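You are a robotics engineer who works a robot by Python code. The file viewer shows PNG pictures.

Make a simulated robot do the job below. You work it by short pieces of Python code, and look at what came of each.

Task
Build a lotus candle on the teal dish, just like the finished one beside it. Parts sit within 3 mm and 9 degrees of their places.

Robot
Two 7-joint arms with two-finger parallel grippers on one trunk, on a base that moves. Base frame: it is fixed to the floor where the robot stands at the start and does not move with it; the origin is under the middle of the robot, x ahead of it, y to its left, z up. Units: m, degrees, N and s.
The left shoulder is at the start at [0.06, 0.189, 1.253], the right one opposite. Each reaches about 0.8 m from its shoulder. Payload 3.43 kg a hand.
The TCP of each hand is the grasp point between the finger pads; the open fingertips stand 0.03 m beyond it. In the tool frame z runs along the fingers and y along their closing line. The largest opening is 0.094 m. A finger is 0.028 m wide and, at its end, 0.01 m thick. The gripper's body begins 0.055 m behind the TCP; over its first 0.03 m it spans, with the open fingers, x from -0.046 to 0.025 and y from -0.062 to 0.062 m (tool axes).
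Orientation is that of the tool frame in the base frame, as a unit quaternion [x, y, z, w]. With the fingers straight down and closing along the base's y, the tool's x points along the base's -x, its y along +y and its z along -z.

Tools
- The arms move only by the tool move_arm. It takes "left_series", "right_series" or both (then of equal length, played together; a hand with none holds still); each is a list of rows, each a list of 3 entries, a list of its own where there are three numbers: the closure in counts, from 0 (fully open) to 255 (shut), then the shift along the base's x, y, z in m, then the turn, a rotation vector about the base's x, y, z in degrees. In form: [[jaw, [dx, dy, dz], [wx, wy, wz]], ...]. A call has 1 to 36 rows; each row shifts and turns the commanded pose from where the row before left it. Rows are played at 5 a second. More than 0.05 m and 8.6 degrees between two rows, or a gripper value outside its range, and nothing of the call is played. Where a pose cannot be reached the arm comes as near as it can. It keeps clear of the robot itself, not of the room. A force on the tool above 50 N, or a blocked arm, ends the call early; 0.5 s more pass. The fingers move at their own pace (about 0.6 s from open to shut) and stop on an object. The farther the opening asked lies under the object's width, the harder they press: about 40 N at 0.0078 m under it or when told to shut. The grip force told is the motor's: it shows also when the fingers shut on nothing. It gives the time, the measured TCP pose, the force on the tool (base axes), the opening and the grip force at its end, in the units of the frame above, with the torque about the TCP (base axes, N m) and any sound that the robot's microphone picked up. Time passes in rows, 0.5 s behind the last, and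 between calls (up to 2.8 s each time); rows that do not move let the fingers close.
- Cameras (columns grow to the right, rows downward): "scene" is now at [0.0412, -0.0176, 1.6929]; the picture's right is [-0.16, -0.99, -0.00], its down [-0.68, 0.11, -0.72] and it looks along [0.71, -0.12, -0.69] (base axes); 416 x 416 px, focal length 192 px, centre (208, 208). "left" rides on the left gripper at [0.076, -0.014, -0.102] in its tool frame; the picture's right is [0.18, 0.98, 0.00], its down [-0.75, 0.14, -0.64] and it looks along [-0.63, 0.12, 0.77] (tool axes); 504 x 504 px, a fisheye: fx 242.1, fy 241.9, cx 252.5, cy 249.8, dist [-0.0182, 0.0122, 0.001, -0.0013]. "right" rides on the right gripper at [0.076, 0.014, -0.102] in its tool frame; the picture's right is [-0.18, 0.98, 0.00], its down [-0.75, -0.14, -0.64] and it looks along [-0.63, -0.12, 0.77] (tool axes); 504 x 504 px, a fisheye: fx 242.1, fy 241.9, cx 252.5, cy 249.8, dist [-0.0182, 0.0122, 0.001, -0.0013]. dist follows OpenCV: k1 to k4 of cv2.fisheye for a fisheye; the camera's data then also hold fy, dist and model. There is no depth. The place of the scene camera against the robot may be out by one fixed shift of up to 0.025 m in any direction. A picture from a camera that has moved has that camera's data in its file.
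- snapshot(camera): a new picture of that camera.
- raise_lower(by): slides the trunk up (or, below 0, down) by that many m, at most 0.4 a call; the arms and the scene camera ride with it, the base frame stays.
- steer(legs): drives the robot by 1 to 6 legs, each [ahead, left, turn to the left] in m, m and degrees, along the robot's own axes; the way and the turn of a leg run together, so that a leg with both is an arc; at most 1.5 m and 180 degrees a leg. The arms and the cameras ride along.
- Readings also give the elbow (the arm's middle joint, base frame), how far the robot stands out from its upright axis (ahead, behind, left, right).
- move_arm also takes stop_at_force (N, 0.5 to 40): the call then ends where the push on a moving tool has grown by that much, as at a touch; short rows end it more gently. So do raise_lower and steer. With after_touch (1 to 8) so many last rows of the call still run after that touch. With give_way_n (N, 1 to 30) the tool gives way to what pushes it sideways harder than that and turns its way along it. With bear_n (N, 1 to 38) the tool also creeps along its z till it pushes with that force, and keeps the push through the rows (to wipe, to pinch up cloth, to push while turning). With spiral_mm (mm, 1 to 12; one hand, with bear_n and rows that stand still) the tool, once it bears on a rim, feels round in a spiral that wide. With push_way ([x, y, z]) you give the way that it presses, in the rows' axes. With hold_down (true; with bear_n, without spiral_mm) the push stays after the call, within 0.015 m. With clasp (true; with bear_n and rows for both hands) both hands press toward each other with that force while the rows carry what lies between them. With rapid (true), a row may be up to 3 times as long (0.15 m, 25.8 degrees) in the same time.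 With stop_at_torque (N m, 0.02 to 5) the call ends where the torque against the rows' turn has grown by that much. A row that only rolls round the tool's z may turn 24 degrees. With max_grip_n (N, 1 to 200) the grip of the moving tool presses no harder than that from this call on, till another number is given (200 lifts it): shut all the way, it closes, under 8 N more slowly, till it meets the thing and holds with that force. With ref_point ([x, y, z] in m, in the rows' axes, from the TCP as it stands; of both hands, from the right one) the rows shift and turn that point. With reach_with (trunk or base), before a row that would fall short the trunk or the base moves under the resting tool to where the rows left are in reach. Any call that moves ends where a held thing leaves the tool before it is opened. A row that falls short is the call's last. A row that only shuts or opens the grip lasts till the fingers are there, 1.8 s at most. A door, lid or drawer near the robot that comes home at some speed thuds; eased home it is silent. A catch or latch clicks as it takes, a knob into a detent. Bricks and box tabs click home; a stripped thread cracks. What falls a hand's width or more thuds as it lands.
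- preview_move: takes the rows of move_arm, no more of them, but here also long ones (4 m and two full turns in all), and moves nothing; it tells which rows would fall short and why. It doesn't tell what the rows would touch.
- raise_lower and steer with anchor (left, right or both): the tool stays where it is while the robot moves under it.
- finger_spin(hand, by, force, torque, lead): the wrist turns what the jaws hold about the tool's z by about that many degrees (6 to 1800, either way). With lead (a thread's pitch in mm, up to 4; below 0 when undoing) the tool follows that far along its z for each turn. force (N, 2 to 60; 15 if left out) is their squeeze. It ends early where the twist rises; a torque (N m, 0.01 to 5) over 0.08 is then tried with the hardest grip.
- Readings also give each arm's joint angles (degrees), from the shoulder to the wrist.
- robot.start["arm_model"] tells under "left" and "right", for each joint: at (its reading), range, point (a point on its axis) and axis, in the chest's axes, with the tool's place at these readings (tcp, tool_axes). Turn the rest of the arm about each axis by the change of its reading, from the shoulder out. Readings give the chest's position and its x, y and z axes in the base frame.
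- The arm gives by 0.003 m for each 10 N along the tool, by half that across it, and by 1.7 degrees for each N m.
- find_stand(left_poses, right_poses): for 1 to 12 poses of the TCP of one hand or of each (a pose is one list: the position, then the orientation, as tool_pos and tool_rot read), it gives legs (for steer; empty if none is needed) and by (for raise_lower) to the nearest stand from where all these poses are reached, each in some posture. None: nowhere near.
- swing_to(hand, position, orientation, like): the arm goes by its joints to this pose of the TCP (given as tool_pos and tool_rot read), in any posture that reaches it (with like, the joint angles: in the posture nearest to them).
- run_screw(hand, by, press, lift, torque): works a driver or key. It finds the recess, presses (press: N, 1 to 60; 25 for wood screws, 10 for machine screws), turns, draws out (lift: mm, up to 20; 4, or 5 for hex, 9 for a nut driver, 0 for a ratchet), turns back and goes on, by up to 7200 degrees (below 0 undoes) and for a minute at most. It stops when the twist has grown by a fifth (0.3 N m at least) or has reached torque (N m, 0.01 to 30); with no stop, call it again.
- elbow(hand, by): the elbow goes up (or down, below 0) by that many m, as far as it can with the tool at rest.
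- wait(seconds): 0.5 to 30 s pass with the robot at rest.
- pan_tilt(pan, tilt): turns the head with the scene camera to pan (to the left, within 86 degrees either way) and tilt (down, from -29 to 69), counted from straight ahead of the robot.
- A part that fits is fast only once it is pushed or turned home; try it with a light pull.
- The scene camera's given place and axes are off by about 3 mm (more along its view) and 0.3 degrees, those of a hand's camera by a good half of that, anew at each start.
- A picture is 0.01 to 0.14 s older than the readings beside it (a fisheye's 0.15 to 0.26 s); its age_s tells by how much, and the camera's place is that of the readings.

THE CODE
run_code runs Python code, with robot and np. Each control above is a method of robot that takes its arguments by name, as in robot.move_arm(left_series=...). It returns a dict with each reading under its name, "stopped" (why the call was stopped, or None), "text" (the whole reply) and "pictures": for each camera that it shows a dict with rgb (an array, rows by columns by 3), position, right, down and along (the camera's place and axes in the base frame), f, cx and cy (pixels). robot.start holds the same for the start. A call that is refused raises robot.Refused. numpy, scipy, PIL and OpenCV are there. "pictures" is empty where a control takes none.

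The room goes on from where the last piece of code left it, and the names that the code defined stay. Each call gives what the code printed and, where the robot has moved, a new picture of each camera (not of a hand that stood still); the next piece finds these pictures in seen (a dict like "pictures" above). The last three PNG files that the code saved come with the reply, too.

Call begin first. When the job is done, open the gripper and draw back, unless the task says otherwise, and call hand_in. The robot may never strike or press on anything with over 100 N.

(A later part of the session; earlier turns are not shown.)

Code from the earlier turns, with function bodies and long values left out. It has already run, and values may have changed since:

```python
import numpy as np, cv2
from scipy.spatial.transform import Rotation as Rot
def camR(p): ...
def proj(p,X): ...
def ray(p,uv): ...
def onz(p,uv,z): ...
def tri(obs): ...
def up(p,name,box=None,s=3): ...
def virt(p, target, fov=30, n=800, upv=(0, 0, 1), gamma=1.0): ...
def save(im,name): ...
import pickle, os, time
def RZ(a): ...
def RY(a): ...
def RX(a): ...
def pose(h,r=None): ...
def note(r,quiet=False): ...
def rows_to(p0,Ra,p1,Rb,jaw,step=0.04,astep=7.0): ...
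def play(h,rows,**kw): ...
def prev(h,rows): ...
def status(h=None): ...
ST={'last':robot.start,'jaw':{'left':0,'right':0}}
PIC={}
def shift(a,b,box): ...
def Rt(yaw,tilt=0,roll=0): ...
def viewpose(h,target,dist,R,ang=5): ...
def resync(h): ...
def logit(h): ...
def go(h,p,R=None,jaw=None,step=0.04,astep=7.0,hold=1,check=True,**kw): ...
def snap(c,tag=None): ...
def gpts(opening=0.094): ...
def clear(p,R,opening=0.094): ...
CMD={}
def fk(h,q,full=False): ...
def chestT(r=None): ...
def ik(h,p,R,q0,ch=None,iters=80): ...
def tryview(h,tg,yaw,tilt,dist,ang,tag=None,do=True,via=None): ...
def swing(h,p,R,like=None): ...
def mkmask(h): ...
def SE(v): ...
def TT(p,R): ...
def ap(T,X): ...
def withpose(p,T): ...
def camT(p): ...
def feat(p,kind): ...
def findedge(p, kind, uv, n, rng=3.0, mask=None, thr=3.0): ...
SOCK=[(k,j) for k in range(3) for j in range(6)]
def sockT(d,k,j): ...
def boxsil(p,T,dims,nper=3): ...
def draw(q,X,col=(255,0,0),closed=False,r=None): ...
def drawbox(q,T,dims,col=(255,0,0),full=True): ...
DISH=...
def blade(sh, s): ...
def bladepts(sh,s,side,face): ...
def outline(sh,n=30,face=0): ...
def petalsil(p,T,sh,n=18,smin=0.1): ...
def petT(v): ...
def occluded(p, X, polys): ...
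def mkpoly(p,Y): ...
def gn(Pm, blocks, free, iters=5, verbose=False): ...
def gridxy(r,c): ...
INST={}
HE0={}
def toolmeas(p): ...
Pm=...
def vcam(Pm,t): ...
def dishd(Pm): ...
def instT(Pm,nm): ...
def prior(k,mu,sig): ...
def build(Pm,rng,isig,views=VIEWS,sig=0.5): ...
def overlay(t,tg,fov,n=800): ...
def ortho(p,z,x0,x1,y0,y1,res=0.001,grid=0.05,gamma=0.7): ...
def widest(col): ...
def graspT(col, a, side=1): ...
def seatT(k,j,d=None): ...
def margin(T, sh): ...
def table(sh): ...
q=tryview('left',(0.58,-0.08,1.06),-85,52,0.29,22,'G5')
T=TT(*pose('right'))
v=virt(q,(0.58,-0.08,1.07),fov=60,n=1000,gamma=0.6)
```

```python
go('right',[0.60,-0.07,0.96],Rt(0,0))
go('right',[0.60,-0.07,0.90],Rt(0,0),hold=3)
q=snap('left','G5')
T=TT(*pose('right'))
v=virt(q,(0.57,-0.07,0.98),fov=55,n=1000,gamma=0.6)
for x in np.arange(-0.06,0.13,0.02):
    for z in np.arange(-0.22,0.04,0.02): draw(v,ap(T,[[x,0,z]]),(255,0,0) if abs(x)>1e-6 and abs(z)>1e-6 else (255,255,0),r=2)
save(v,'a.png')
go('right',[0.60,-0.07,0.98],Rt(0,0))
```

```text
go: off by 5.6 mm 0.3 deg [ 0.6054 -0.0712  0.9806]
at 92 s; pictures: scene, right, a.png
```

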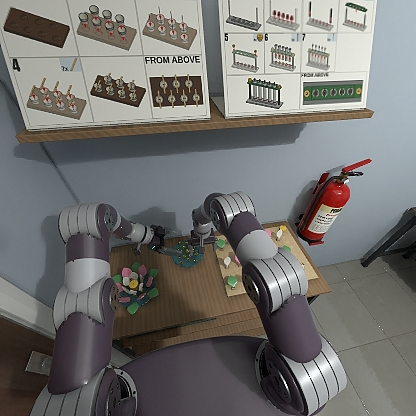

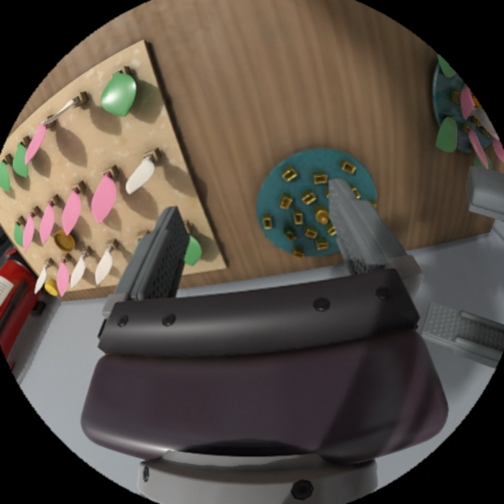

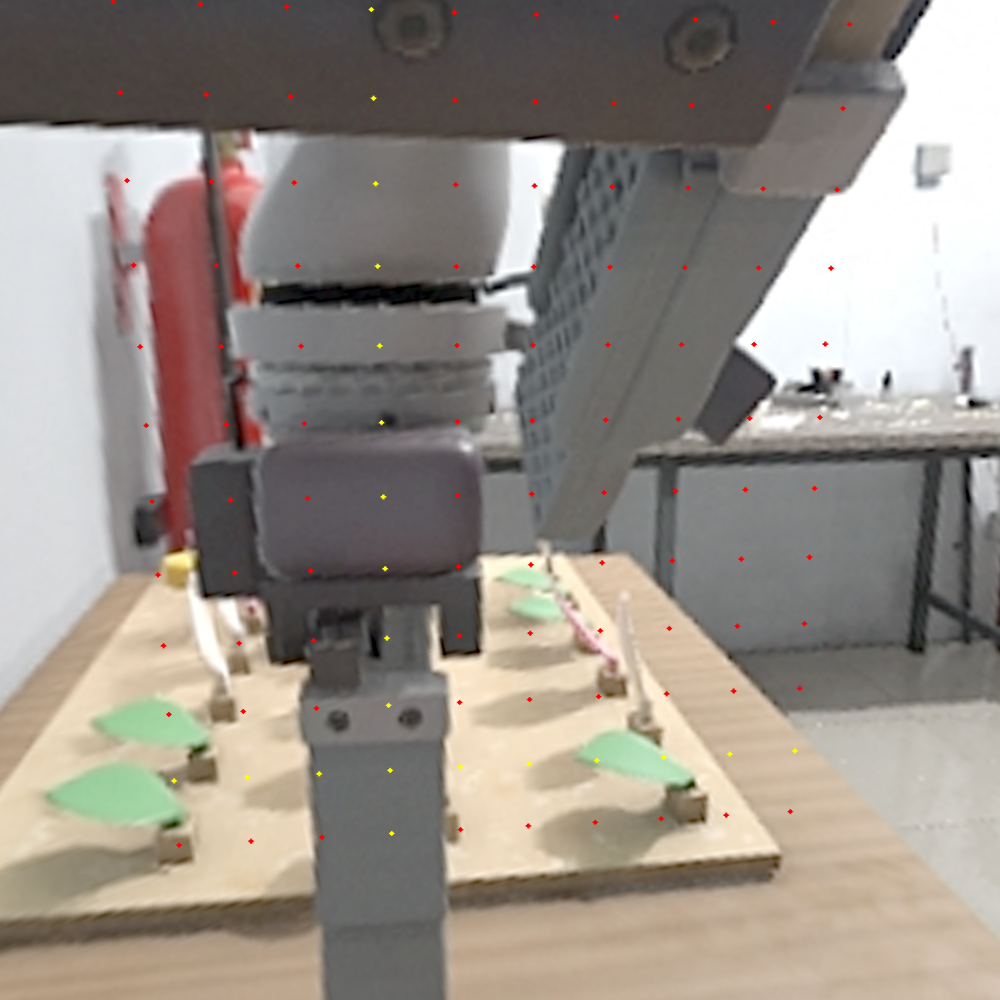

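```python
go('right',[0.58,-0.25,1.03],Rt(0,0))
go('left',[0.55,0.10,1.05],Rt(-50,20))
go('left',[0.42,0.12,1.08],Rt(-10,0))
print(ST['last']['left_joint angles'],ST['last']['right_joint angles'])
r=note(robot.steer(legs=[[-0.04,-0.036,0]],anchor='both')); print(r['robot x, y, heading'],r['left_tool_pos'],r['right_tool_pos'])
r=note(robot.steer(legs=[[0,0,22]],anchor='both')); print(r['text'])
```

```text
go: off by 7.1 mm 0.3 deg [ 0.5869 -0.2517  1.0297]
[-13.8, 30.9, -12.4, 142.9, -0.1, 18.6, 4.2] [7.9, 39.0, 21.6, 81.2, -0.1, 38.1, -8.0]
[0.0412, -0.0368, -0.1] [0.419, 0.1205, 1.0805] [0.5889, -0.2512, 1.031]
clock: 104.1
left_tool_pos: [0.4175, 0.1222, 1.0796]
left_tool_rot: [0.081, 0.997, 0.001, -0.003]
left_contact_force: [-0.3, -1.4, 0.3]
left_wrist_torque: [-0.02, 0.0, 0.02]
left_grip_width: 0.0941
left_grip_force: 0.0
left_joint angles: [-28.1, 43.3, -14.2, 117.7, -0.3, 33.4, -3.3]
left_elbow: [0.2404, 0.1416, 1.4922]
right_tool_pos: [0.5896, -0.2485, 1.0294]
right_tool_rot: [-0.005, 1.0, 0.0, 0.001]
right_contact_force: [-0.7, 0.6, 0.5]
right_wrist_torque: [-0.02, 0.01, -0.02]
right_grip_width: 0.0937
right_grip_force: 0.2
right_joint angles: [30.5, 33.8, 24.9, 87.1, -0.1, 34.0, -8.7]
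right_elbow: [0.4092, -0.2226, 1.4438]
trunk travel left (down, up): [-0.828, 0.162]
robot x, y, heading: [0.041, -0.0376, 22.6]
stands out: [0.481, 0.262, 0.276, 0.468]
chest position: [0.0429, -0.0362, 1.2558]
chest axes: [[0.9252, 0.3794, -0.0018], [-0.3794, 0.9252, 0.0012], [0.0021, -0.0005, 1.0]]
head pan, tilt: [-9.3, 43.8]
at 104 s; pictures: scene, right, left
```

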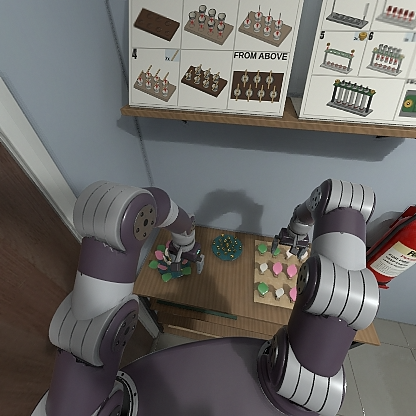

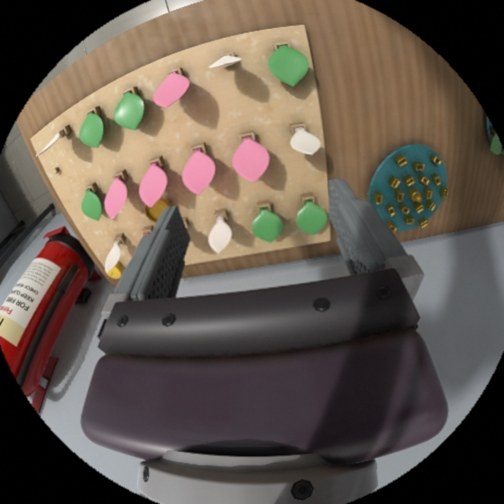

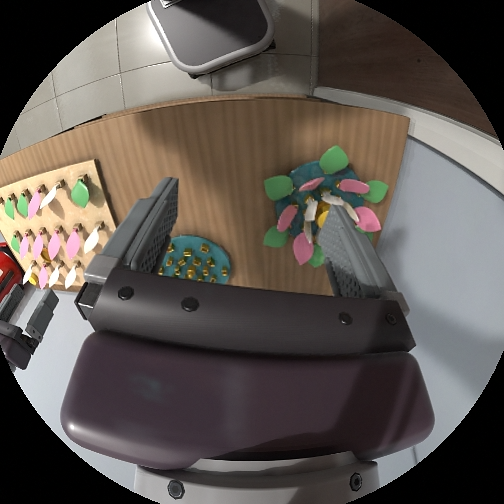

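```python
r=note(robot.steer(legs=[[0,0,22.4]],anchor='both')); print(r['text'])
resync('left'); resync('right')
go('left',[0.36,0.06,1.08],Rt(-10,0),hold=2)
q=snap('left')
save(ortho(q,0.12,-0.1,0.5,-0.45,0.45),'a.png')
robot.pan_tilt(pan=-55,tilt=55);
```

```text
clock: 108.0
left_tool_pos: [0.4193, 0.1219, 1.0788]
left_tool_rot: [0.081, 0.997, -0.001, -0.003]
left_contact_force: [0.5, 0.0, -0.1]
left_wrist_torque: [-0.01, 0.0, 0.0]
left_grip_width: 0.0941
left_grip_force: 0.0
left_joint angles: [-46.7, 53.3, -15.4, 97.7, 0.1, 44.6, -7.2]
left_elbow: [0.2023, 0.1324, 1.4538]
right_tool_pos: [0.5904, -0.2502, 1.0298]
right_tool_rot: [-0.005, 1.0, 0.001, 0.001]
right_contact_force: [-0.1, 0.3, 0.5]
right_wrist_torque: [0.01, -0.03, -0.01]
right_grip_width: 0.0937
right_grip_force: 0.0
right_joint angles: [62.6, 28.1, 28.2, 94.2, 0.2, 29.3, -18.8]
right_elbow: [0.4311, -0.2006, 1.4573]
trunk travel left (down, up): [-0.828, 0.162]
robot x, y, heading: [0.0372, -0.0357, 44.5]
stands out: [0.439, 0.263, 0.279, 0.592]
chest position: [0.0451, -0.0358, 1.2557]
chest axes: [[0.7129, 0.7012, -0.0011], [-0.7012, 0.7129, 0.0022], [0.0023, -0.0008, 1.0]]
head pan, tilt: [-9.3, 43.8]
at 111 s; pictures: scene, left, a.png
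```

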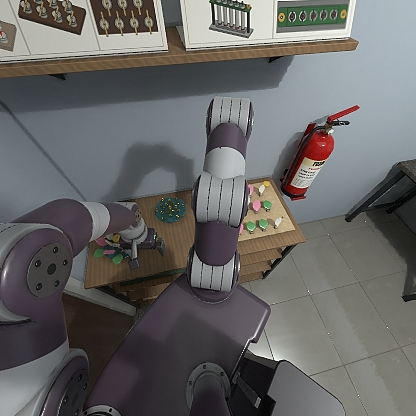

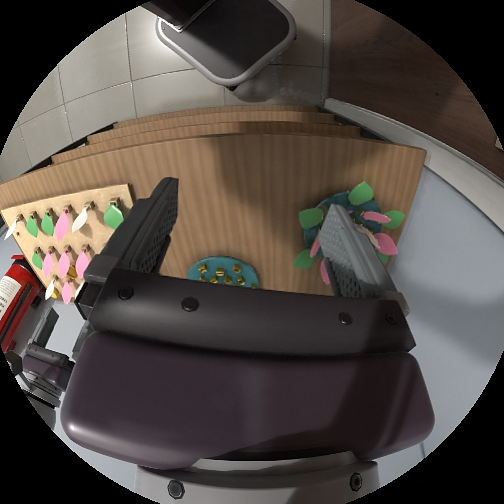

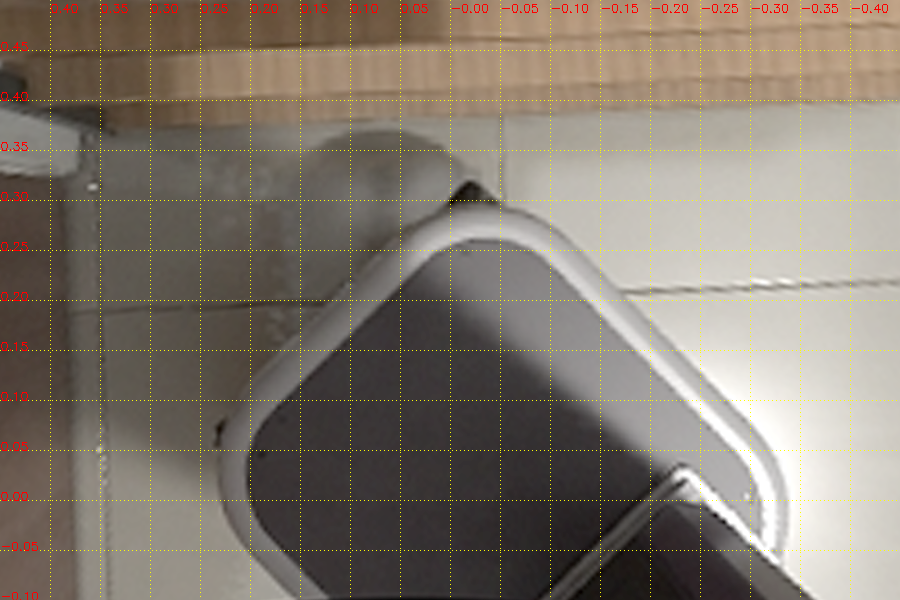

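```python
def drive(dx,dy,**kw):
    th=np.radians(ST['last']['robot x, y, heading'][2])
    r=note(robot.steer(legs=[[float(dx*np.cos(th)+dy*np.sin(th)),float(-dx*np.sin(th)+dy*np.cos(th)),0]],**kw))
    resync('left'); resync('right'); ST['ep']=ST.get('ep',0)+1
    print(r['robot x, y, heading'],r['chest position']); return r
drive(0.035,0,anchor='both')
q=snap('left')
save(ortho(q,0.12,0.1,0.5,-0.45,0.45),'a.png')
c,C=chestT(); print('shoulders',c+C@[0.0584,-0.1877,0],c+C@[0.0584,0.1899,0])
print(ST['last']['text'])
```

```text
[0.0752, -0.0345, 44.6] [0.0775, -0.0368, 1.2554]
shoulders [ 0.2507 -0.1297  1.2551] [-0.014   0.1396  1.2556]
clock: 112.3
left_tool_pos: [0.3605, 0.0627, 1.0811]
left_tool_rot: [0.085, 0.996, 0.002, 0.0]
left_contact_force: [0.4, -0.2, -0.4]
left_wrist_torque: [0.02, -0.01, -0.02]
left_grip_width: 0.0941
left_grip_force: 0.0
left_joint angles: [-56.4, 39.5, -9.9, 118.9, -0.4, 31.5, 2.4]
left_elbow: [0.1894, 0.0987, 1.5007]
right_tool_pos: [0.5884, -0.2506, 1.0322]
right_tool_rot: [-0.005, 1.0, 0.001, 0.002]
right_contact_force: [0.1, -0.2, 0.1]
right_wrist_torque: [-0.01, -0.02, 0.0]
right_grip_width: 0.0937
right_grip_force: 0.1
right_joint angles: [64.4, 22.9, 31.1, 101.0, 0.3, 24.8, -20.7]
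right_elbow: [0.4488, -0.2018, 1.4682]
trunk travel left (down, up): [-0.828, 0.162]
robot x, y, heading: [0.0752, -0.0345, 44.6]
stands out: [0.331, 0.262, 0.28, 0.567]
chest position: [0.0775, -0.0368, 1.2554]
chest axes: [[0.7131, 0.7011, -0.0002], [-0.7011, 0.7131, 0.0014], [0.0011, -0.0008, 1.0]]
head pan, tilt: [-55.0, 54.9]
at 112 s; pictures: scene, a.png
```

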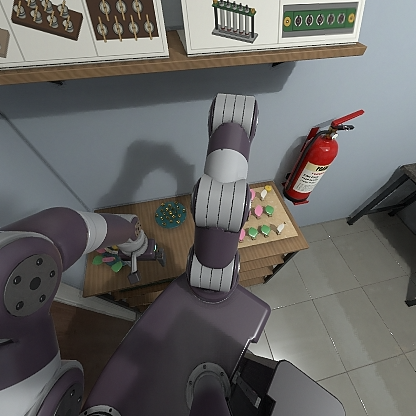

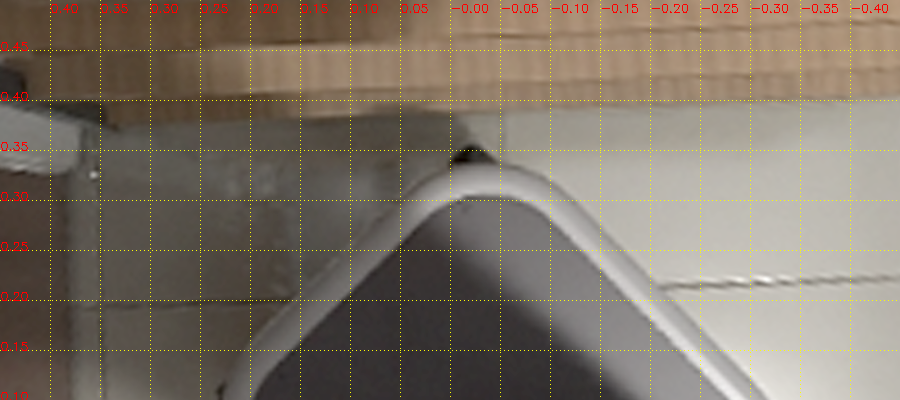

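```python
HE={h:HE0[h]@SE(Pm['he_'+h]) for h in HE0}
def fingerboxes(o):
    B=[]
    for s in(-1,1):
        B.append(np.array([[x,s*(o/2+y),z] for z in(0.03,0.0) for x,y in((-.014,0),(.014,0),(.014,.01),(-.014,.01))]))
        B.append(np.array([[x,s*(o/2+y),z] for z in(0.0,-0.05) for x,y in((-.014,0),(.014,0),(.014,.015),(-.014,.015))]))
    return B
def showf(p,h,o,n=750,fov=60):
    q=virt(withpose(p,HE[h]),(0,0,0.02),fov=fov,n=n,upv=(-1,0,0),gamma=0.7)
    for b in fingerboxes(o):
        draw(q,b[:4],(255,0,0),True)
        for i in range(4): draw(q,b[[i,i+4]],(255,0,0))
    return q['rgb']
save(np.hstack([showf(PIC['R9'],'right',0.094),showf(PIC['RG130'],'right',0.0459)]),'a.png')
save(np.hstack([showf(PIC['RG255'],'right',0.0,fov=30),showf(PIC['D1'],'left',0.094)]),'b.png')
```

```text
at 112 s; pictures: a.png, b.png
```

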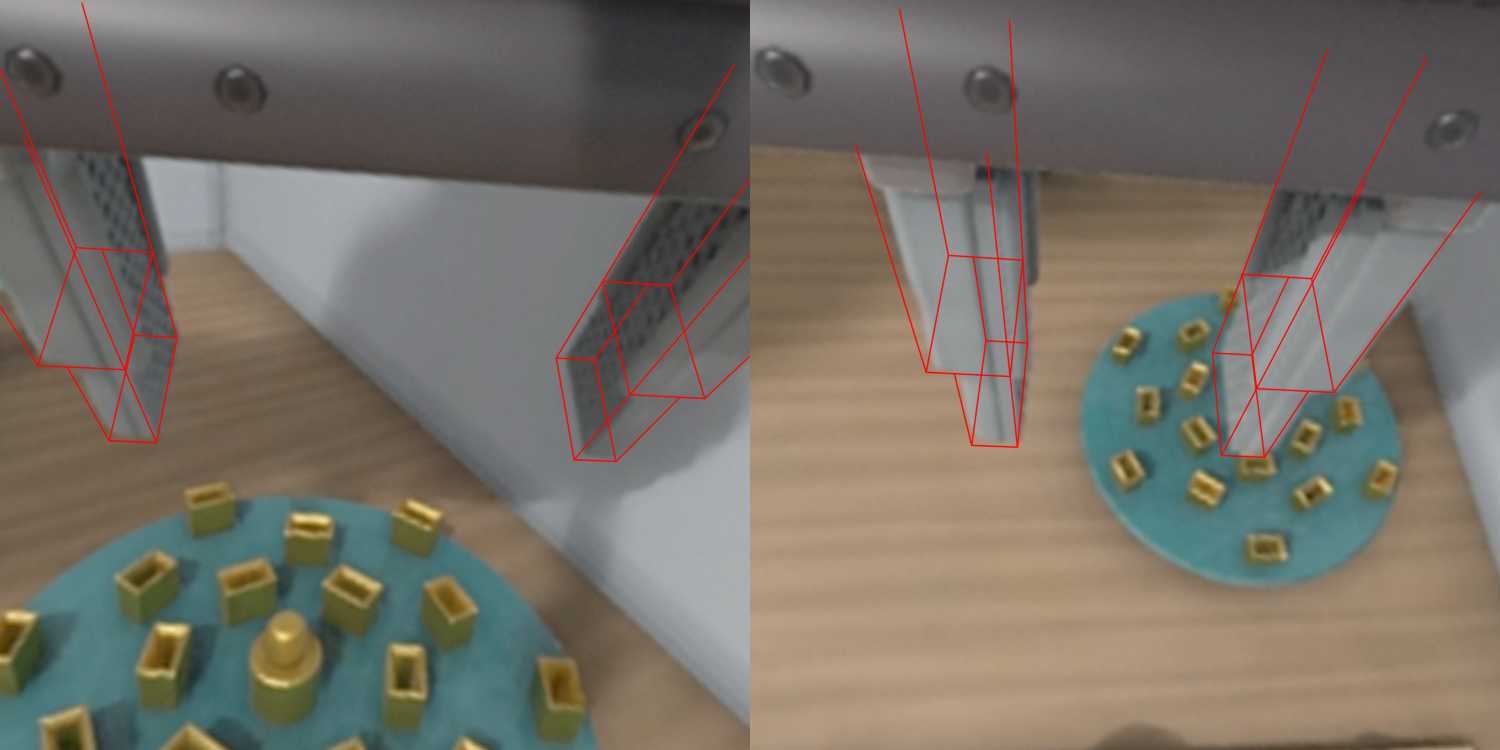

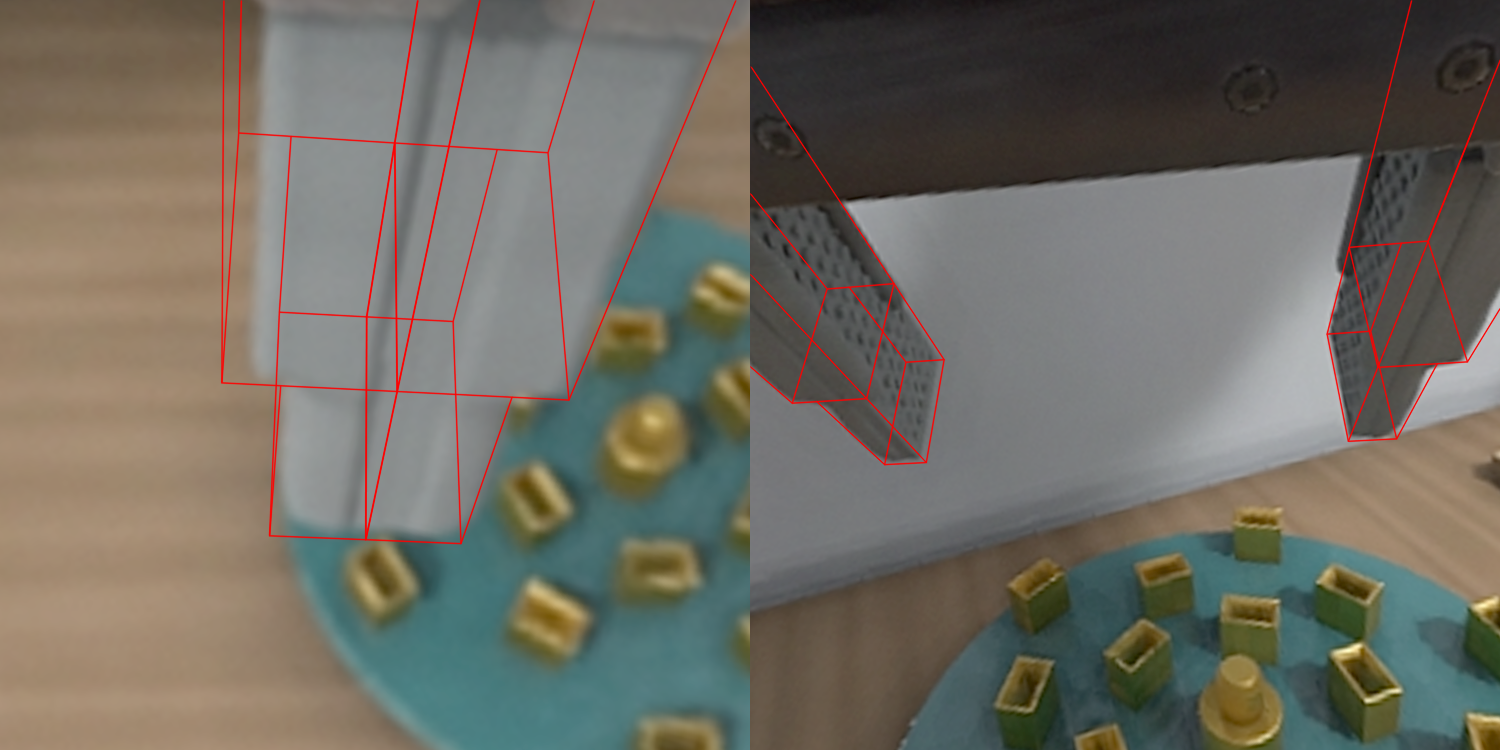

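```python
src7 = r'''
def jawfor(o): return int(round(np.clip(255*(1-o/0.094),0,255)))
def bodymask(h):
    m=np.zeros((504,504),np.uint8); cv2.circle(m,(252,250),264,1,-1)
    poly=[(0,262),(90,250),(110,260),(400,290),(504,300),(504,504),(0,504)] if h=='left' else [(0,305),(105,290),(400,258),(425,248),(504,262),(504,504),(0,504)]
    cv2.fillPoly(m,[np.array(poly,np.int32)],0); m[:3]=0; m[:,:3]=0; m[:,-3:]=0
    return m
BM={h:bodymask(h) for h in('left','right')}
def cut(m,q,X,grow=2):
    c=(X-q['position'])@q['along']
    if (c<-0.02).any(): return
    uv=proj(q,X); hull=cv2.convexHull(np.round(uv*4).astype(np.int32))
    cv2.fillPoly(m,[hull],0,cv2.LINE_8,2); cv2.polylines(m,[hull],True,0,2*grow+1,cv2.LINE_8,2)
def handmask(p):
    h=p['hand']; m=BM[h].copy(); q=withpose(p,HE[h])
    for b in fingerboxes(p['open']): cut(m,q,b)
    return m
def shot(h,tag=None):
    p=robot.snapshot(camera=h)['pictures'][h]; r=ST['last']
    p.update(tool=pose(h),hand=h,open=r[h+'_grip_width'],q=r[h+'_joint angles'],cmd=TT(*CMD[h])); p['T0']=toolmeas(p)
    if tag: pickle.dump(p,open('pk/%s.pkl'%tag,'wb')); PIC[tag]=p
    return p
def dT(A,B):
    # B relative to A, in base axes: mm and degrees
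    return ((B[:3,3]-A[:3,3])*1e3).round(1),Rot.from_matrix(B[:3,:3]@A[:3,:3].T).as_rotvec(degrees=True).round(2)
def petalblock(q,camf,Tf,Pv,col,mask,rng,polys,keys,sig=0.5,smin=0.1,thr=4):
    sh=Pm['sh'+col]; T=Tf(Pv); S,SD,FC,N,G=petalsil(q,T,sh,smin=smin); Xl=bladepts(sh,S,SD,FC); X=ap(T,Xl)
    e,ok,b=findedge(q,col,proj(q,X),N,rng,mask,thr)
    ok&=G&~occluded(q,X,polys)
    if ok.sum()<5: return None
    Xl,e,N=Xl[ok],e[ok],N[ok]
    return (lambda Pv:((proj(camf(Pv),ap(Tf(Pv),Xl))-e)*N).sum(1)/sig,keys,1.5*max(1,rng/3))
def dishblock(q,camf,Pv,mask,rng,polys,keys,sig=0.5,skip=()):
    X=[];N=[]
    for k,j in SOCK:
        if (k,j) in skip: continue
        T=sockT(DISH,k,j); u,n=boxsil(q,T,DISH['dims']); X.append(ap(T,u*DISH['dims'])); N.append(n)
    X=np.vstack(X);N=np.vstack(N)
    if not len(X): return None
    e,ok,b=findedge(q,'brass',proj(q,X),N,min(rng,4),mask,5); ok&=~occluded(q,X,polys)
    if ok.sum()<8: return None
    X,e,N=X[ok],e[ok],N[ok]
    return (lambda Pv:((proj(camf(Pv),X)-e)*N).sum(1)/sig,keys,1.5*max(1,rng/3))
def locate(p,use='b',T0=None,rngs=(6,3.5,2.5),maxd=0.33,extra=None,psig=(0.002,0.0025),quiet=False):
    # true pose of the tool in the frame of the scene model, from this picture
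    h=p['hand']; T0=p['T0'] if T0 is None else T0; mask=handmask(p)
    for kd in('brass','g','p','w'): feat(p,kd)
    Pv={'v':np.zeros(6)}; camf=lambda Pv: withpose(p,T0@SE(Pv['v'])@HE[h])
    if h=='right' and HELD.get('T') is not None and HELD['col'] in 'gpw':
        cut(mask,withpose(p,HE[h]),ap(HELD['T'],np.vstack([outline(Pm['sh'+HELD['col']]),tabpts(HELD['col'])])),3)
    if extra is not None:
        for X in extra: cut(mask,camf(Pv),X,3)
    for rng in rngs:
        q=camf(Pv); B=[]
        near={nm:v for nm,v in WORLD.items() if np.linalg.norm(v[1][:3,3]-q['position'])<0.45}
        polys={nm:mkpoly(q,ap(T,outline(Pm['sh'+col],12))) for nm,(col,T) in near.items()}
        for nm,(col,T) in near.items():
            if nm[0] not in use or np.linalg.norm(T[:3,3]-q['position'])>maxd: continue
            b=petalblock(q,camf,lambda Pv,T=T:T,Pv,col,mask,rng,[v for k,v in polys.items() if k!=nm],['v'],sig=0.5 if nm[0]=='b' else 1.0)
            if b: B.append(b)
        if 'd' in use:
            m2=mask.copy()
            for X in OBST.values(): cut(m2,q,X,2)
            b=dishblock(q,camf,Pv,m2,rng,list(polys.values()),['v'])
            if b: B.append(b)
        if not B: print('locate: nothing seen'); p['T']=T0; p['cam']=camf(Pv); return T0
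        sd=gn(Pv,B+[prior('v',np.zeros(6),[psig[0]]*3+[psig[1]]*3)],['v'],3)
    r=np.concatenate([b[0](Pv) for b in B])*0.5; T=T0@SE(Pv['v']); p['T']=T; p['cam']=camf(Pv); p['mask']=mask
    if not quiet: print('  locate %s n=%d med=%.2f  vs reading'%(h,len(r),np.median(np.abs(r))),*dT(p['T0'],T),'sd',(sd['v'][:3]*1e3).round(2))
    return T
def tabpts(col):
    L=TAB[col]; return np.array([[x+TAB['x'+col],y,z] for z in(-L,0) for x,y in((-TAB['t']/2,-TAB['w']/2),(TAB['t']/2,-TAB['w']/2),(TAB['t']/2,TAB['w']/2),(-TAB['t']/2,TAB['w']/2))])
def drawpetal(q,col,T,c=(255,0,0),tab=True):
    draw(q,ap(T,outline(Pm['sh'+col])),c,True)
    if tab:
        X=ap(T,tabpts(col)); draw(q,X[:4],c,True)
        for i in range(4): draw(q,X[[i,i+4]],c)
def setest(h,T): CMD[h]=[T[:3,3].copy(),T[:3,:3].copy()]
def est(h): return TT(*CMD[h])
def path(h,Ts,jaw=None,step=0.035,astep=7.0,hold=2,check=True,blend=0.6,**kw):
    p0,Ra=CMD[h]; rows=[]; jaw=ST['jaw'][h] if jaw is None else jaw
    for T in Ts: rows+=rows_to(p0,Ra,T[:3,3],T[:3,:3],jaw,step,astep); p0,Ra=T[:3,3],T[:3,:3]
    rows+=[[int(jaw),[0,0,0],[0,0,0]]]*hold
    for i in range(0,len(rows),36):
        ch=rows[i:i+36]
        if check:
            t=prev(h,ch)['text']
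            if 'every row is in reach' not in t:
                if i: resync(h)
                raise RuntimeError('preview: '+t)
        ST['jaw'][h]=jaw
        r=note(robot.move_arm(**{h+'_series':ch},**kw))
        if r.get('stopped'): resync(h); return r
    pm,Rm=pose(h); e=pm-p0
    if np.linalg.norm(e)>0.007: print('  path: off by',(e*1e3).round(1))
    CMD[h]=[p0+blend*e,Rot.from_rotvec(blend*Rot.from_matrix(Rm@Ra.T).as_rotvec()).as_matrix()@Ra]
    return r
def up_(T,dz): U=T.copy(); U[2,3]+=dz; return U
def back_(T,d): U=T.copy(); U[:3,3]-=d*T[:3,2]; return U
def force(h='right'):
    r=ST['last']; return np.array(r.get(h+'_mean force',r[h+'_contact_force']))
'''
open('lib7.py','w').write(src7); exec(src7)
DISH=dishd({k:v.copy() for k,v in Pm.items()})
WORLD={nm:(INST[nm][0],instT(Pm,nm)) for nm in INST}
def nomT(nm):
    z=dict(Pm); z[nm]=np.zeros(6); return instT(z,nm)
HELD={}; OBST={}
TAB={'g':0.016,'p':0.0195,'w':0.023,'t':0.004,'w':0.023,'xg':0,'xp':0,'xw':0}
```

```text
at 112 s; pictures: none, as the robot has not moved
```

```python
def tabpts(col):
    L=TAB[col]; t,w=TAB['thk']/2,TAB['wid']/2
    return np.array([[x+TAB['x'+col],y,z] for z in(-L,0) for x,y in((-t,-w),(t,-w),(t,w),(-t,w))])
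TAB={'g':0.016,'p':0.0195,'w':0.023,'thk':0.004,'wid':0.009,'xg':0,'xp':0,'xw':0}
r=note(robot.raise_lower(by=-0.03)); resync('left'); resync('right')
print(r['chest position'],CMD['left'][0],CMD['right'][0])
path('left',[TT([0.36,0.14,1.06],Rt(-10,0))])
def pickT(nm,a,side=1):
    col,T=WORLD[nm]; N=nomT(nm); g=graspT(col,a,side)
    # level the hand with the board, but aim at the petal's measured widest place
    s,x,z,w,th=widest(col); yaw=np.degrees(np.arctan2(N[1,0],N[0,0]))+YAWB[col]
    F=TT([0,0,0],RZ(yaw)@RY(np.degrees(Pm['bo'+col][2])*PITCHB[col])); pt=np.array([x,0,z])
    F[:3,3]=ap(T,[pt])[0]-F[:3,:3]@pt
    return F@g
YAWB={'g':0.3,'p':0.5,'w':0.8}; PITCHB={'g':1,'p':1,'w':1}
G=pickT('b00',0); print(G)
r=path('right',[up_(G,0.13),up_(G,0.06)],jaw=jawfor(0.053),hold=3)
p=shot('right','t'); T=locate(p,'b'); print('to target',*dT(T,up_(G,0.06)),r['right_joint angles'],r['right_grip_width'])
q=virt(p['cam'],ap(WORLD['b00'][1],[[0.02,0,0.015]])[0],fov=60,n=900,upv=(1,0,0))
for nm,(c,Tp) in WORLD.items():
    if nm[0]=='b' and np.linalg.norm(Tp[:3,3]-q['position'])<0.3: drawpetal(q,c,Tp)
save(q,'a.png')
```

```text
[0.0777, -0.0363, 1.2246] [0.361  0.061  1.0511] [ 0.5902 -0.2518  0.9994]
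[[-0.9983 -0.0429 -0.0403  0.4993]
 [-0.0429  0.9991 -0.0017 -0.1933]
 [ 0.0403  0.     -0.9992  0.8591]
 [ 0.      0.      0.      1.    ]]
  locate right n=158 med=0.20  vs reading [-0.3  1.   0. ] [-0.03 -0.    0.11] sd [0.17 0.11 0.22]
to target [ 1.1 -4.   0.8] [ 0.1  -0.05  0.07] [58.0, 21.7, 48.5, 108.4, -10.8, 3.6, -5.0] 0.0532
at 117 s; pictures: scene, right, left, a.png
```

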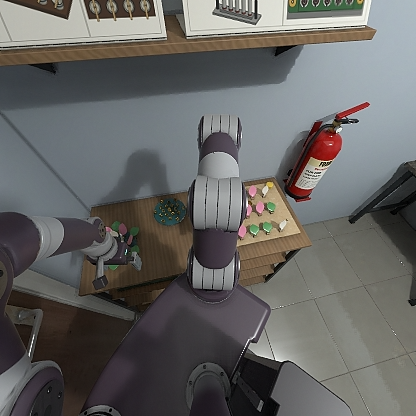

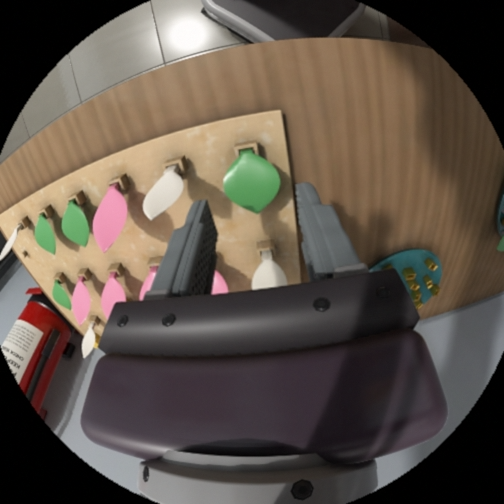

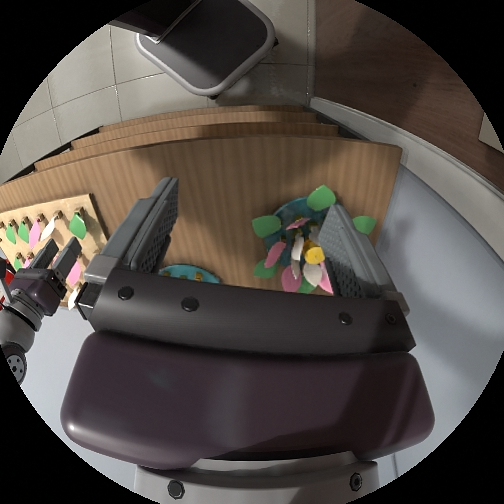

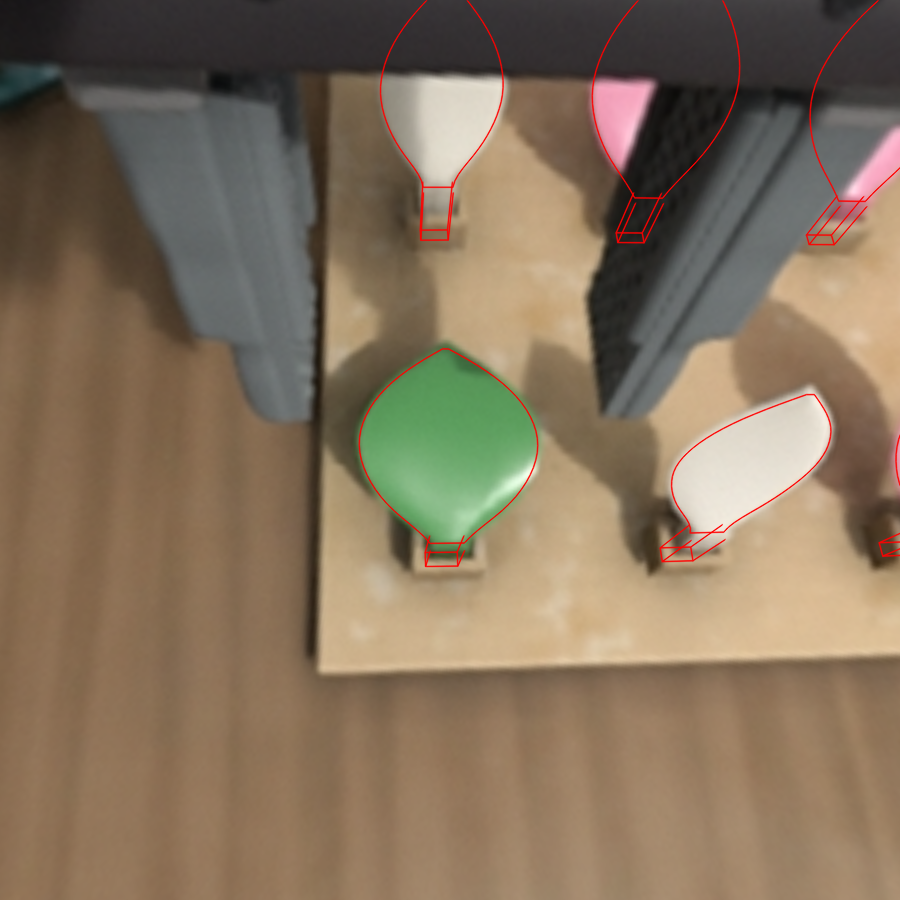

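```python
setest('right',T)
r=note(robot.raise_lower(by=-0.07,anchor='both')); print(r['chest position'],r['right_joint angles'],r['left_joint angles'],r['right_elbow'],r['left_tool_pos'])
r=note(robot.elbow(hand='right',by=-0.05)); print(r['chest position'],r['right_joint angles'],r['right_elbow'])
resync('left'); resync('right')
H=up_(G,0.05)
for i in range(4):
    p=shot('right'); T=locate(p,'b'); setest('right',T); print('to target',*dT(T,H),ST['last']['right_joint angles'])
    if i<3: r=path('right',[H],hold=2)
```

```text
[0.0773, -0.0363, 1.1557] [58.0, 12.1, 38.6, 118.8, -3.1, 12.7, -12.8] [-44.6, 30.2, -12.9, 118.9, -0.3, 43.8, -9.5] [0.4246, -0.17, 1.3847] [0.361, 0.1401, 1.0576]
[0.0771, -0.0369, 1.1548] [58.0, -11.7, 71.6, 96.8, -1.6, 25.6, -14.5] [0.3736, -0.1566, 1.3627]
  locate right n=160 med=0.22  vs reading [ 0.9  1.  -0.4] [-0.01 -0.06  0.08] sd [0.17 0.11 0.22]
to target [-0.1 -3.2 -9.6] [ 0.15 -0.01  0.06] [58.0, -11.7, 71.6, 96.8, -1.6, 25.6, -14.5]
  locate right n=143 med=0.23  vs reading [-0.   1.4 -0.6] [-0.07 -0.03 -0.  ] sd [0.17 0.1  0.22]
to target [ 0.7 -0.6  0.1] [ 0.04 -0.12  0.04] [58.6, -9.0, 73.0, 95.0, -1.8, 23.3, -14.9]
  locate right n=148 med=0.21  vs reading [0.  0.3 0.4] [-0.05 -0.07 -0.08] sd [0.16 0.1  0.21]
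to target [-0.4  0.7 -0.7] [ 0.11 -0.03  0.05] [58.8, -8.0, 72.7, 94.9, -1.8, 22.7, -15.0]
  locate right n=143 med=0.22  vs reading [ 0.  -0.1  0.6] [-0.13 -0.08  0.01] sd [0.17 0.1  0.22]
to target [ 0.4 -0.3  0.4] [-0.41 -0.01  0.08] [59.1, -7.4, 70.8, 96.4, -0.6, 22.5, -16.4]
at 123 s; pictures: scene, right
```

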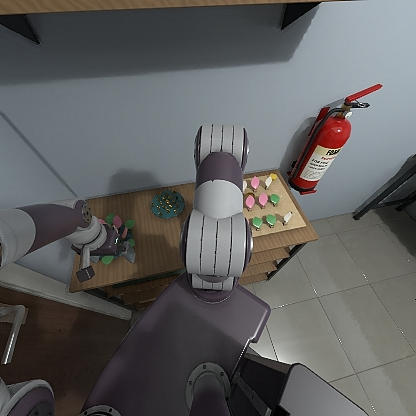

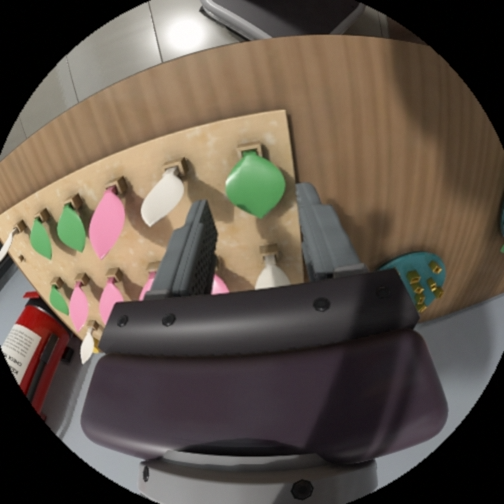

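```python
def servo(H,use='b',tol=0.0006,n=3,tag=None,**kw):
    for i in range(n+1):
        p=shot('right',tag); T=locate(p,use,quiet=(i>0)); setest('right',T); e=H[:3,3]-T[:3,3]; el=T[:3,:3].T@e
        print('  err',*dT(T,H),'F',force().round(1))
        if (abs(el[1])<tol and np.linalg.norm(e)<2.2*tol) or i==n: return p,T
        r=path('right',[H],hold=3,**kw)
        if r.get('stopped'): raise RuntimeError('stopped')
def showworld(p,tg,fov=60,n=900,upv=(1,0,0),held=True,socks=False,gamma=1.0):
    q=virt(p['cam'],tg,fov=fov,n=n,upv=upv,gamma=gamma)
    for nm,(c,Tp) in WORLD.items():
        v=Tp[:3,3]-q['position']
        if np.linalg.norm(v)<0.3 and v@q['along']>0.05: drawpetal(q,c,Tp,tab=False)
    return q
r=path('right',[up_(G,0.018)],step=0.008,hold=3,stop_at_force=5)
p,T=servo(up_(G,0.018),n=1,tol=0.001)
r=path('right',[G],step=0.004,hold=3,stop_at_force=4)
p,T=servo(G,tag='pk0',stop_at_force=4)
print(ST['last']['right_joint angles'])
save(showworld(p,ap(G,[[0,0,0.02]])[0]),'a.png')
```

```text
locate right n=173 med=0.30  vs reading [0.5 1.4 0. ] [-0.1  -0.11 -0.06] sd [0.12 0.08 0.17]
  err [-0.4 -0.9  0.3] [0.15 0.37 0.07] F [-0.2 -0.6 -0.3]
  locate right n=160 med=0.35  vs reading [1.  0.6 0.5] [-0.06 -0.08 -0.01] sd [0.11 0.08 0.15]
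  err [1.6 0.8 0. ] [ 0.01 -0.06 -0.27] F [ 0.   0.  -0.3]
  err [-1.4 -0.1 -0.1] [ 0.04 -0.05 -0.23] F [ 0.5 -0.  -0.2]
  err [-0.2  0.7 -0.3] [-0.01 -0.18  0.25] F [-0.  -0.4  0.6]
  err [ 0.9 -0.4 -0.3] [ 0.08  0.29 -0.25] F [-0.  -0.1  0.1]
[58.7, 1.3, 75.2, 90.4, -2.6, 15.1, -14.4]
at 129 s; pictures: scene, right, a.png
```

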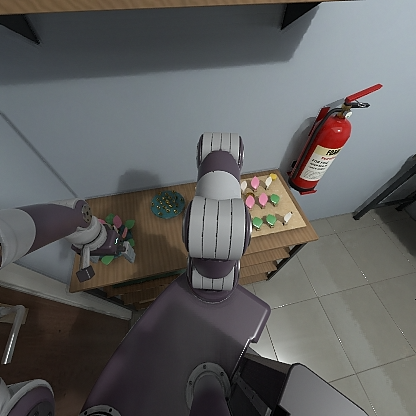

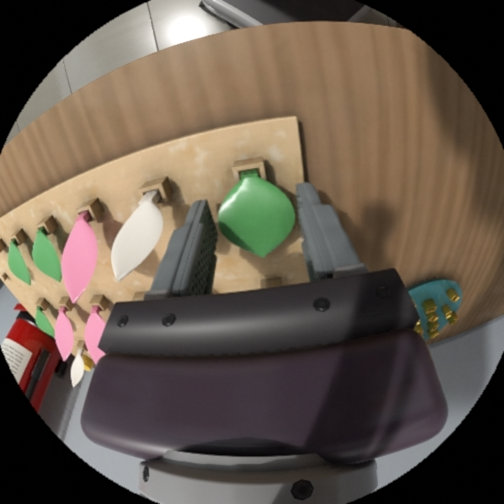

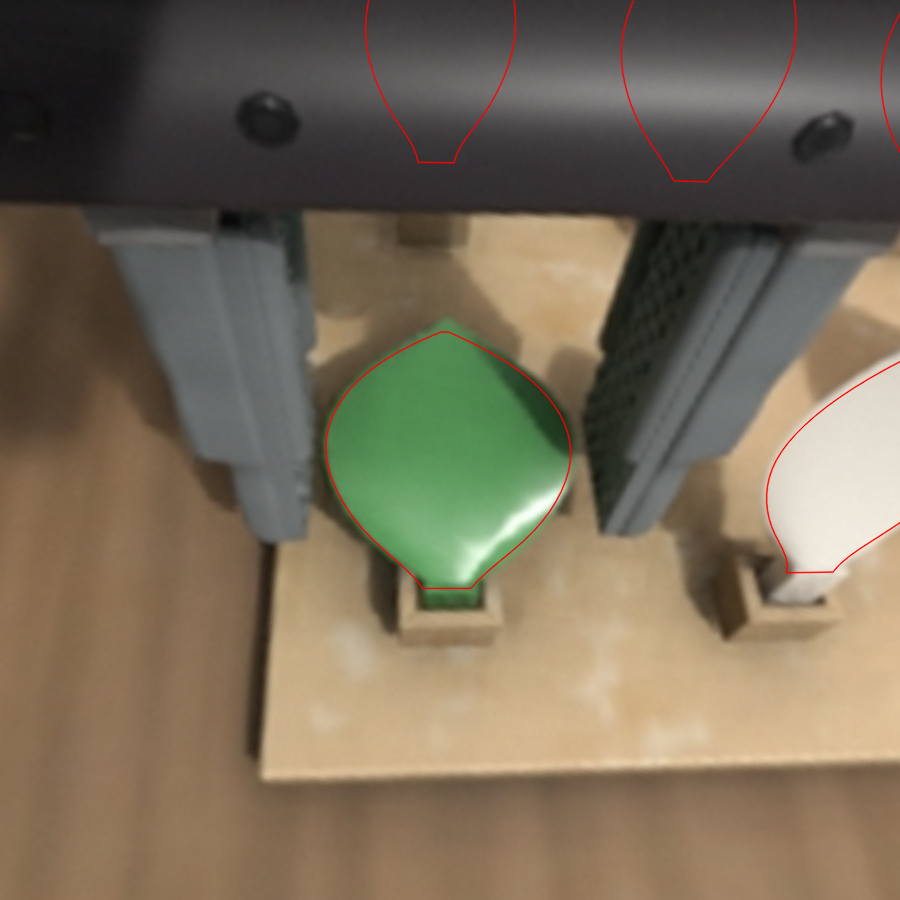

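```python
def still(h,jaw,n=1,**kw):
    ST['jaw'][h]=jaw
    return note(robot.move_arm(**{h+'_series':[[int(jaw),[0,0,0],[0,0,0]]]*n},**kw))
def fitheld(p,col,T0,psig=(0.001,0.001,0.0007,0.02,0.04,0.03),rngs=(4,2.5),quiet=False):
    # pose of the held petal in the tool frame, from the hand's own camera
    q=withpose(p,HE['right']); feat(p,col); q['F'+col]=p['F'+col]; Pv={'h':np.zeros(6)}; mask=handmask(p)
    s,x,z,w,th=widest(col); C=TT([x,0,z],np.eye(3)); Ci=np.linalg.inv(C)
    Tf=lambda Pv:T0@C@SE(Pv['h'])@Ci
    for rng in rngs:
        b=petalblock(q,lambda Pv:q,Tf,Pv,col,mask,rng,[],['h'])
        if b is None: print('fitheld: nothing'); return T0
        sd=gn(Pv,[b,prior('h',np.zeros(6),psig)],['h'],3)
    r=b[0](Pv)*0.5
    if not quiet: print('  held n=%d med=%.2f'%(len(r),np.median(np.abs(r))),(Pv['h'][:3]*1e3).round(1),np.degrees(Pv['h'][3:]).round(1),'sd',(sd['h'][:3]*1e3).round(1),np.degrees(sd['h'][3:]).round(1))
    return Tf(Pv)
p0_=p; Th0=np.linalg.inv(T)@WORLD['b00'][1]
Tb=fitheld(p0_,'g',Th0)
r=still('right',255,3,max_grip_n=15); print(r['right_grip_width'],r['right_grip_force'],force())
r=still('right',255,4); print(r['right_grip_width'],r['right_grip_force'],force())
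p=shot('right','pk1'); T2=locate(p,'b'); print('hand moved',*dT(T,T2))
Ta=fitheld(p,'g',Th0)
save(np.hstack([showworld(p0_,ap(G,[[0,0,0.02]])[0],fov=40,n=750)['rgb'],showworld(p,ap(G,[[0,0,0.02]])[0],fov=40,n=750)['rgb']]),'a.png')
```

```text
held n=31 med=0.17 [-0.6 -0.   0.5] [-0.3 -1.7 -0.4] sd [0.2 0.1 0.4] [0.9 1.1 0.9]
0.0447 11.9 [ 0.49 -0.09  0.66]
0.0447 11.5 [ 1.4  -0.48  1.27]
  locate right n=153 med=0.39  vs reading [-0.8  1.2  1. ] [ 0.13 -0.19  0.08] sd [0.14 0.11 0.18]
hand moved [0.3 0.5 1. ] [ 0.08  0.31 -0.3 ]
  held n=21 med=0.18 [-1.7 -0.8  0.4] [-0.1 -3.3 -0.6] sd [0.2 0.1 0.4] [1.  1.2 1. ]
at 132 s; pictures: scene, right, a.png
```

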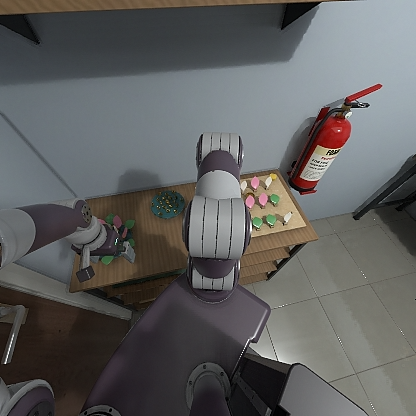

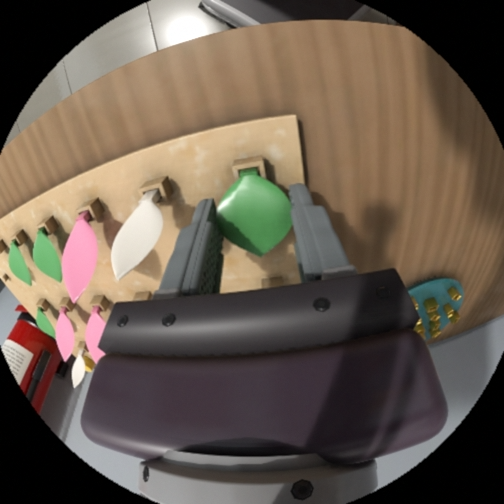

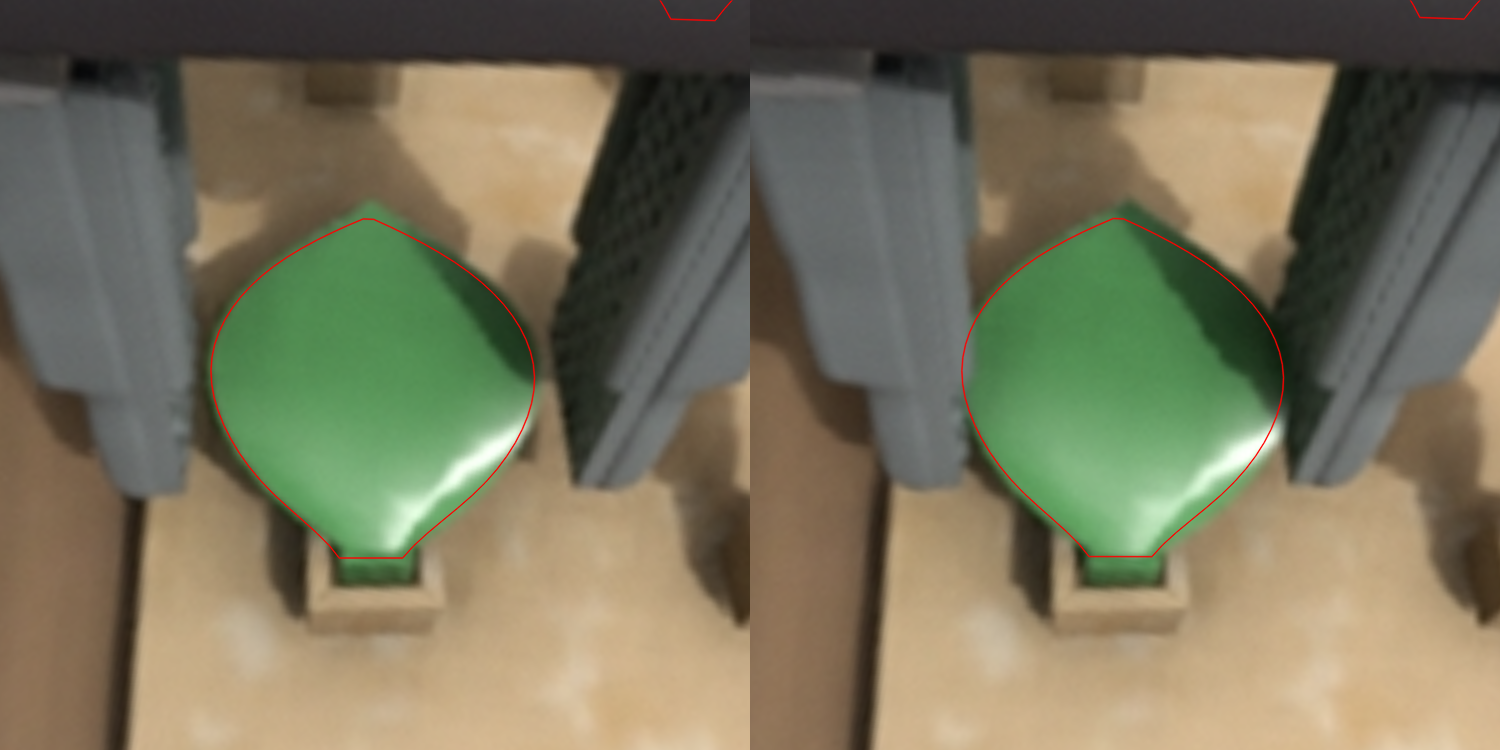

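```python
setest('right',T2); HELD.update(col='g',T=Ta,name='b00'); W0=WORLD.pop('b00')
r=path('right',[up_(T2,0.018)],step=0.002,hold=2,stop_at_force=6); print(force(),r['right_grip_width'],r['right_grip_force'])
r=path('right',[up_(T2,0.045)],step=0.01,hold=3); print(force(),r['right_grip_width'],r['right_grip_force'])
p=shot('right','pk2'); T=locate(p,'b'); setest('right',T)
Tc=fitheld(p,'g',Ta)
def showheld(p,n=750,fov=30,draw_=True,gamma=0.8):
    q=virt(withpose(p,HE['right']),ap(HELD['T'],[[0.008,0,0]])[0],fov=fov,n=n,upv=(-1,0,0),gamma=gamma)
    if draw_: drawpetal(q,HELD['col'],HELD['T'])
    return q['rgb']
HELD['T']=Tc
save(np.hstack([showheld(p,draw_=False),showheld(p)]),'a.png')
```

```text
[-0.01  0.1  -0.12] 0.0447 11.9
[0.05 0.32 0.29] 0.0447 12.0
  locate right n=107 med=0.25  vs reading [-0.7  1.3 -0.5] [-0.05 -0.03  0.11] sd [0.3  0.25 0.49]
  held n=21 med=0.11 [ 0.  -0.1  0.1] [ 0.3 -0.6  0. ] sd [0.2 0.1 0.4] [1.  1.2 0.9]
at 136 s; pictures: scene, right, a.png
```

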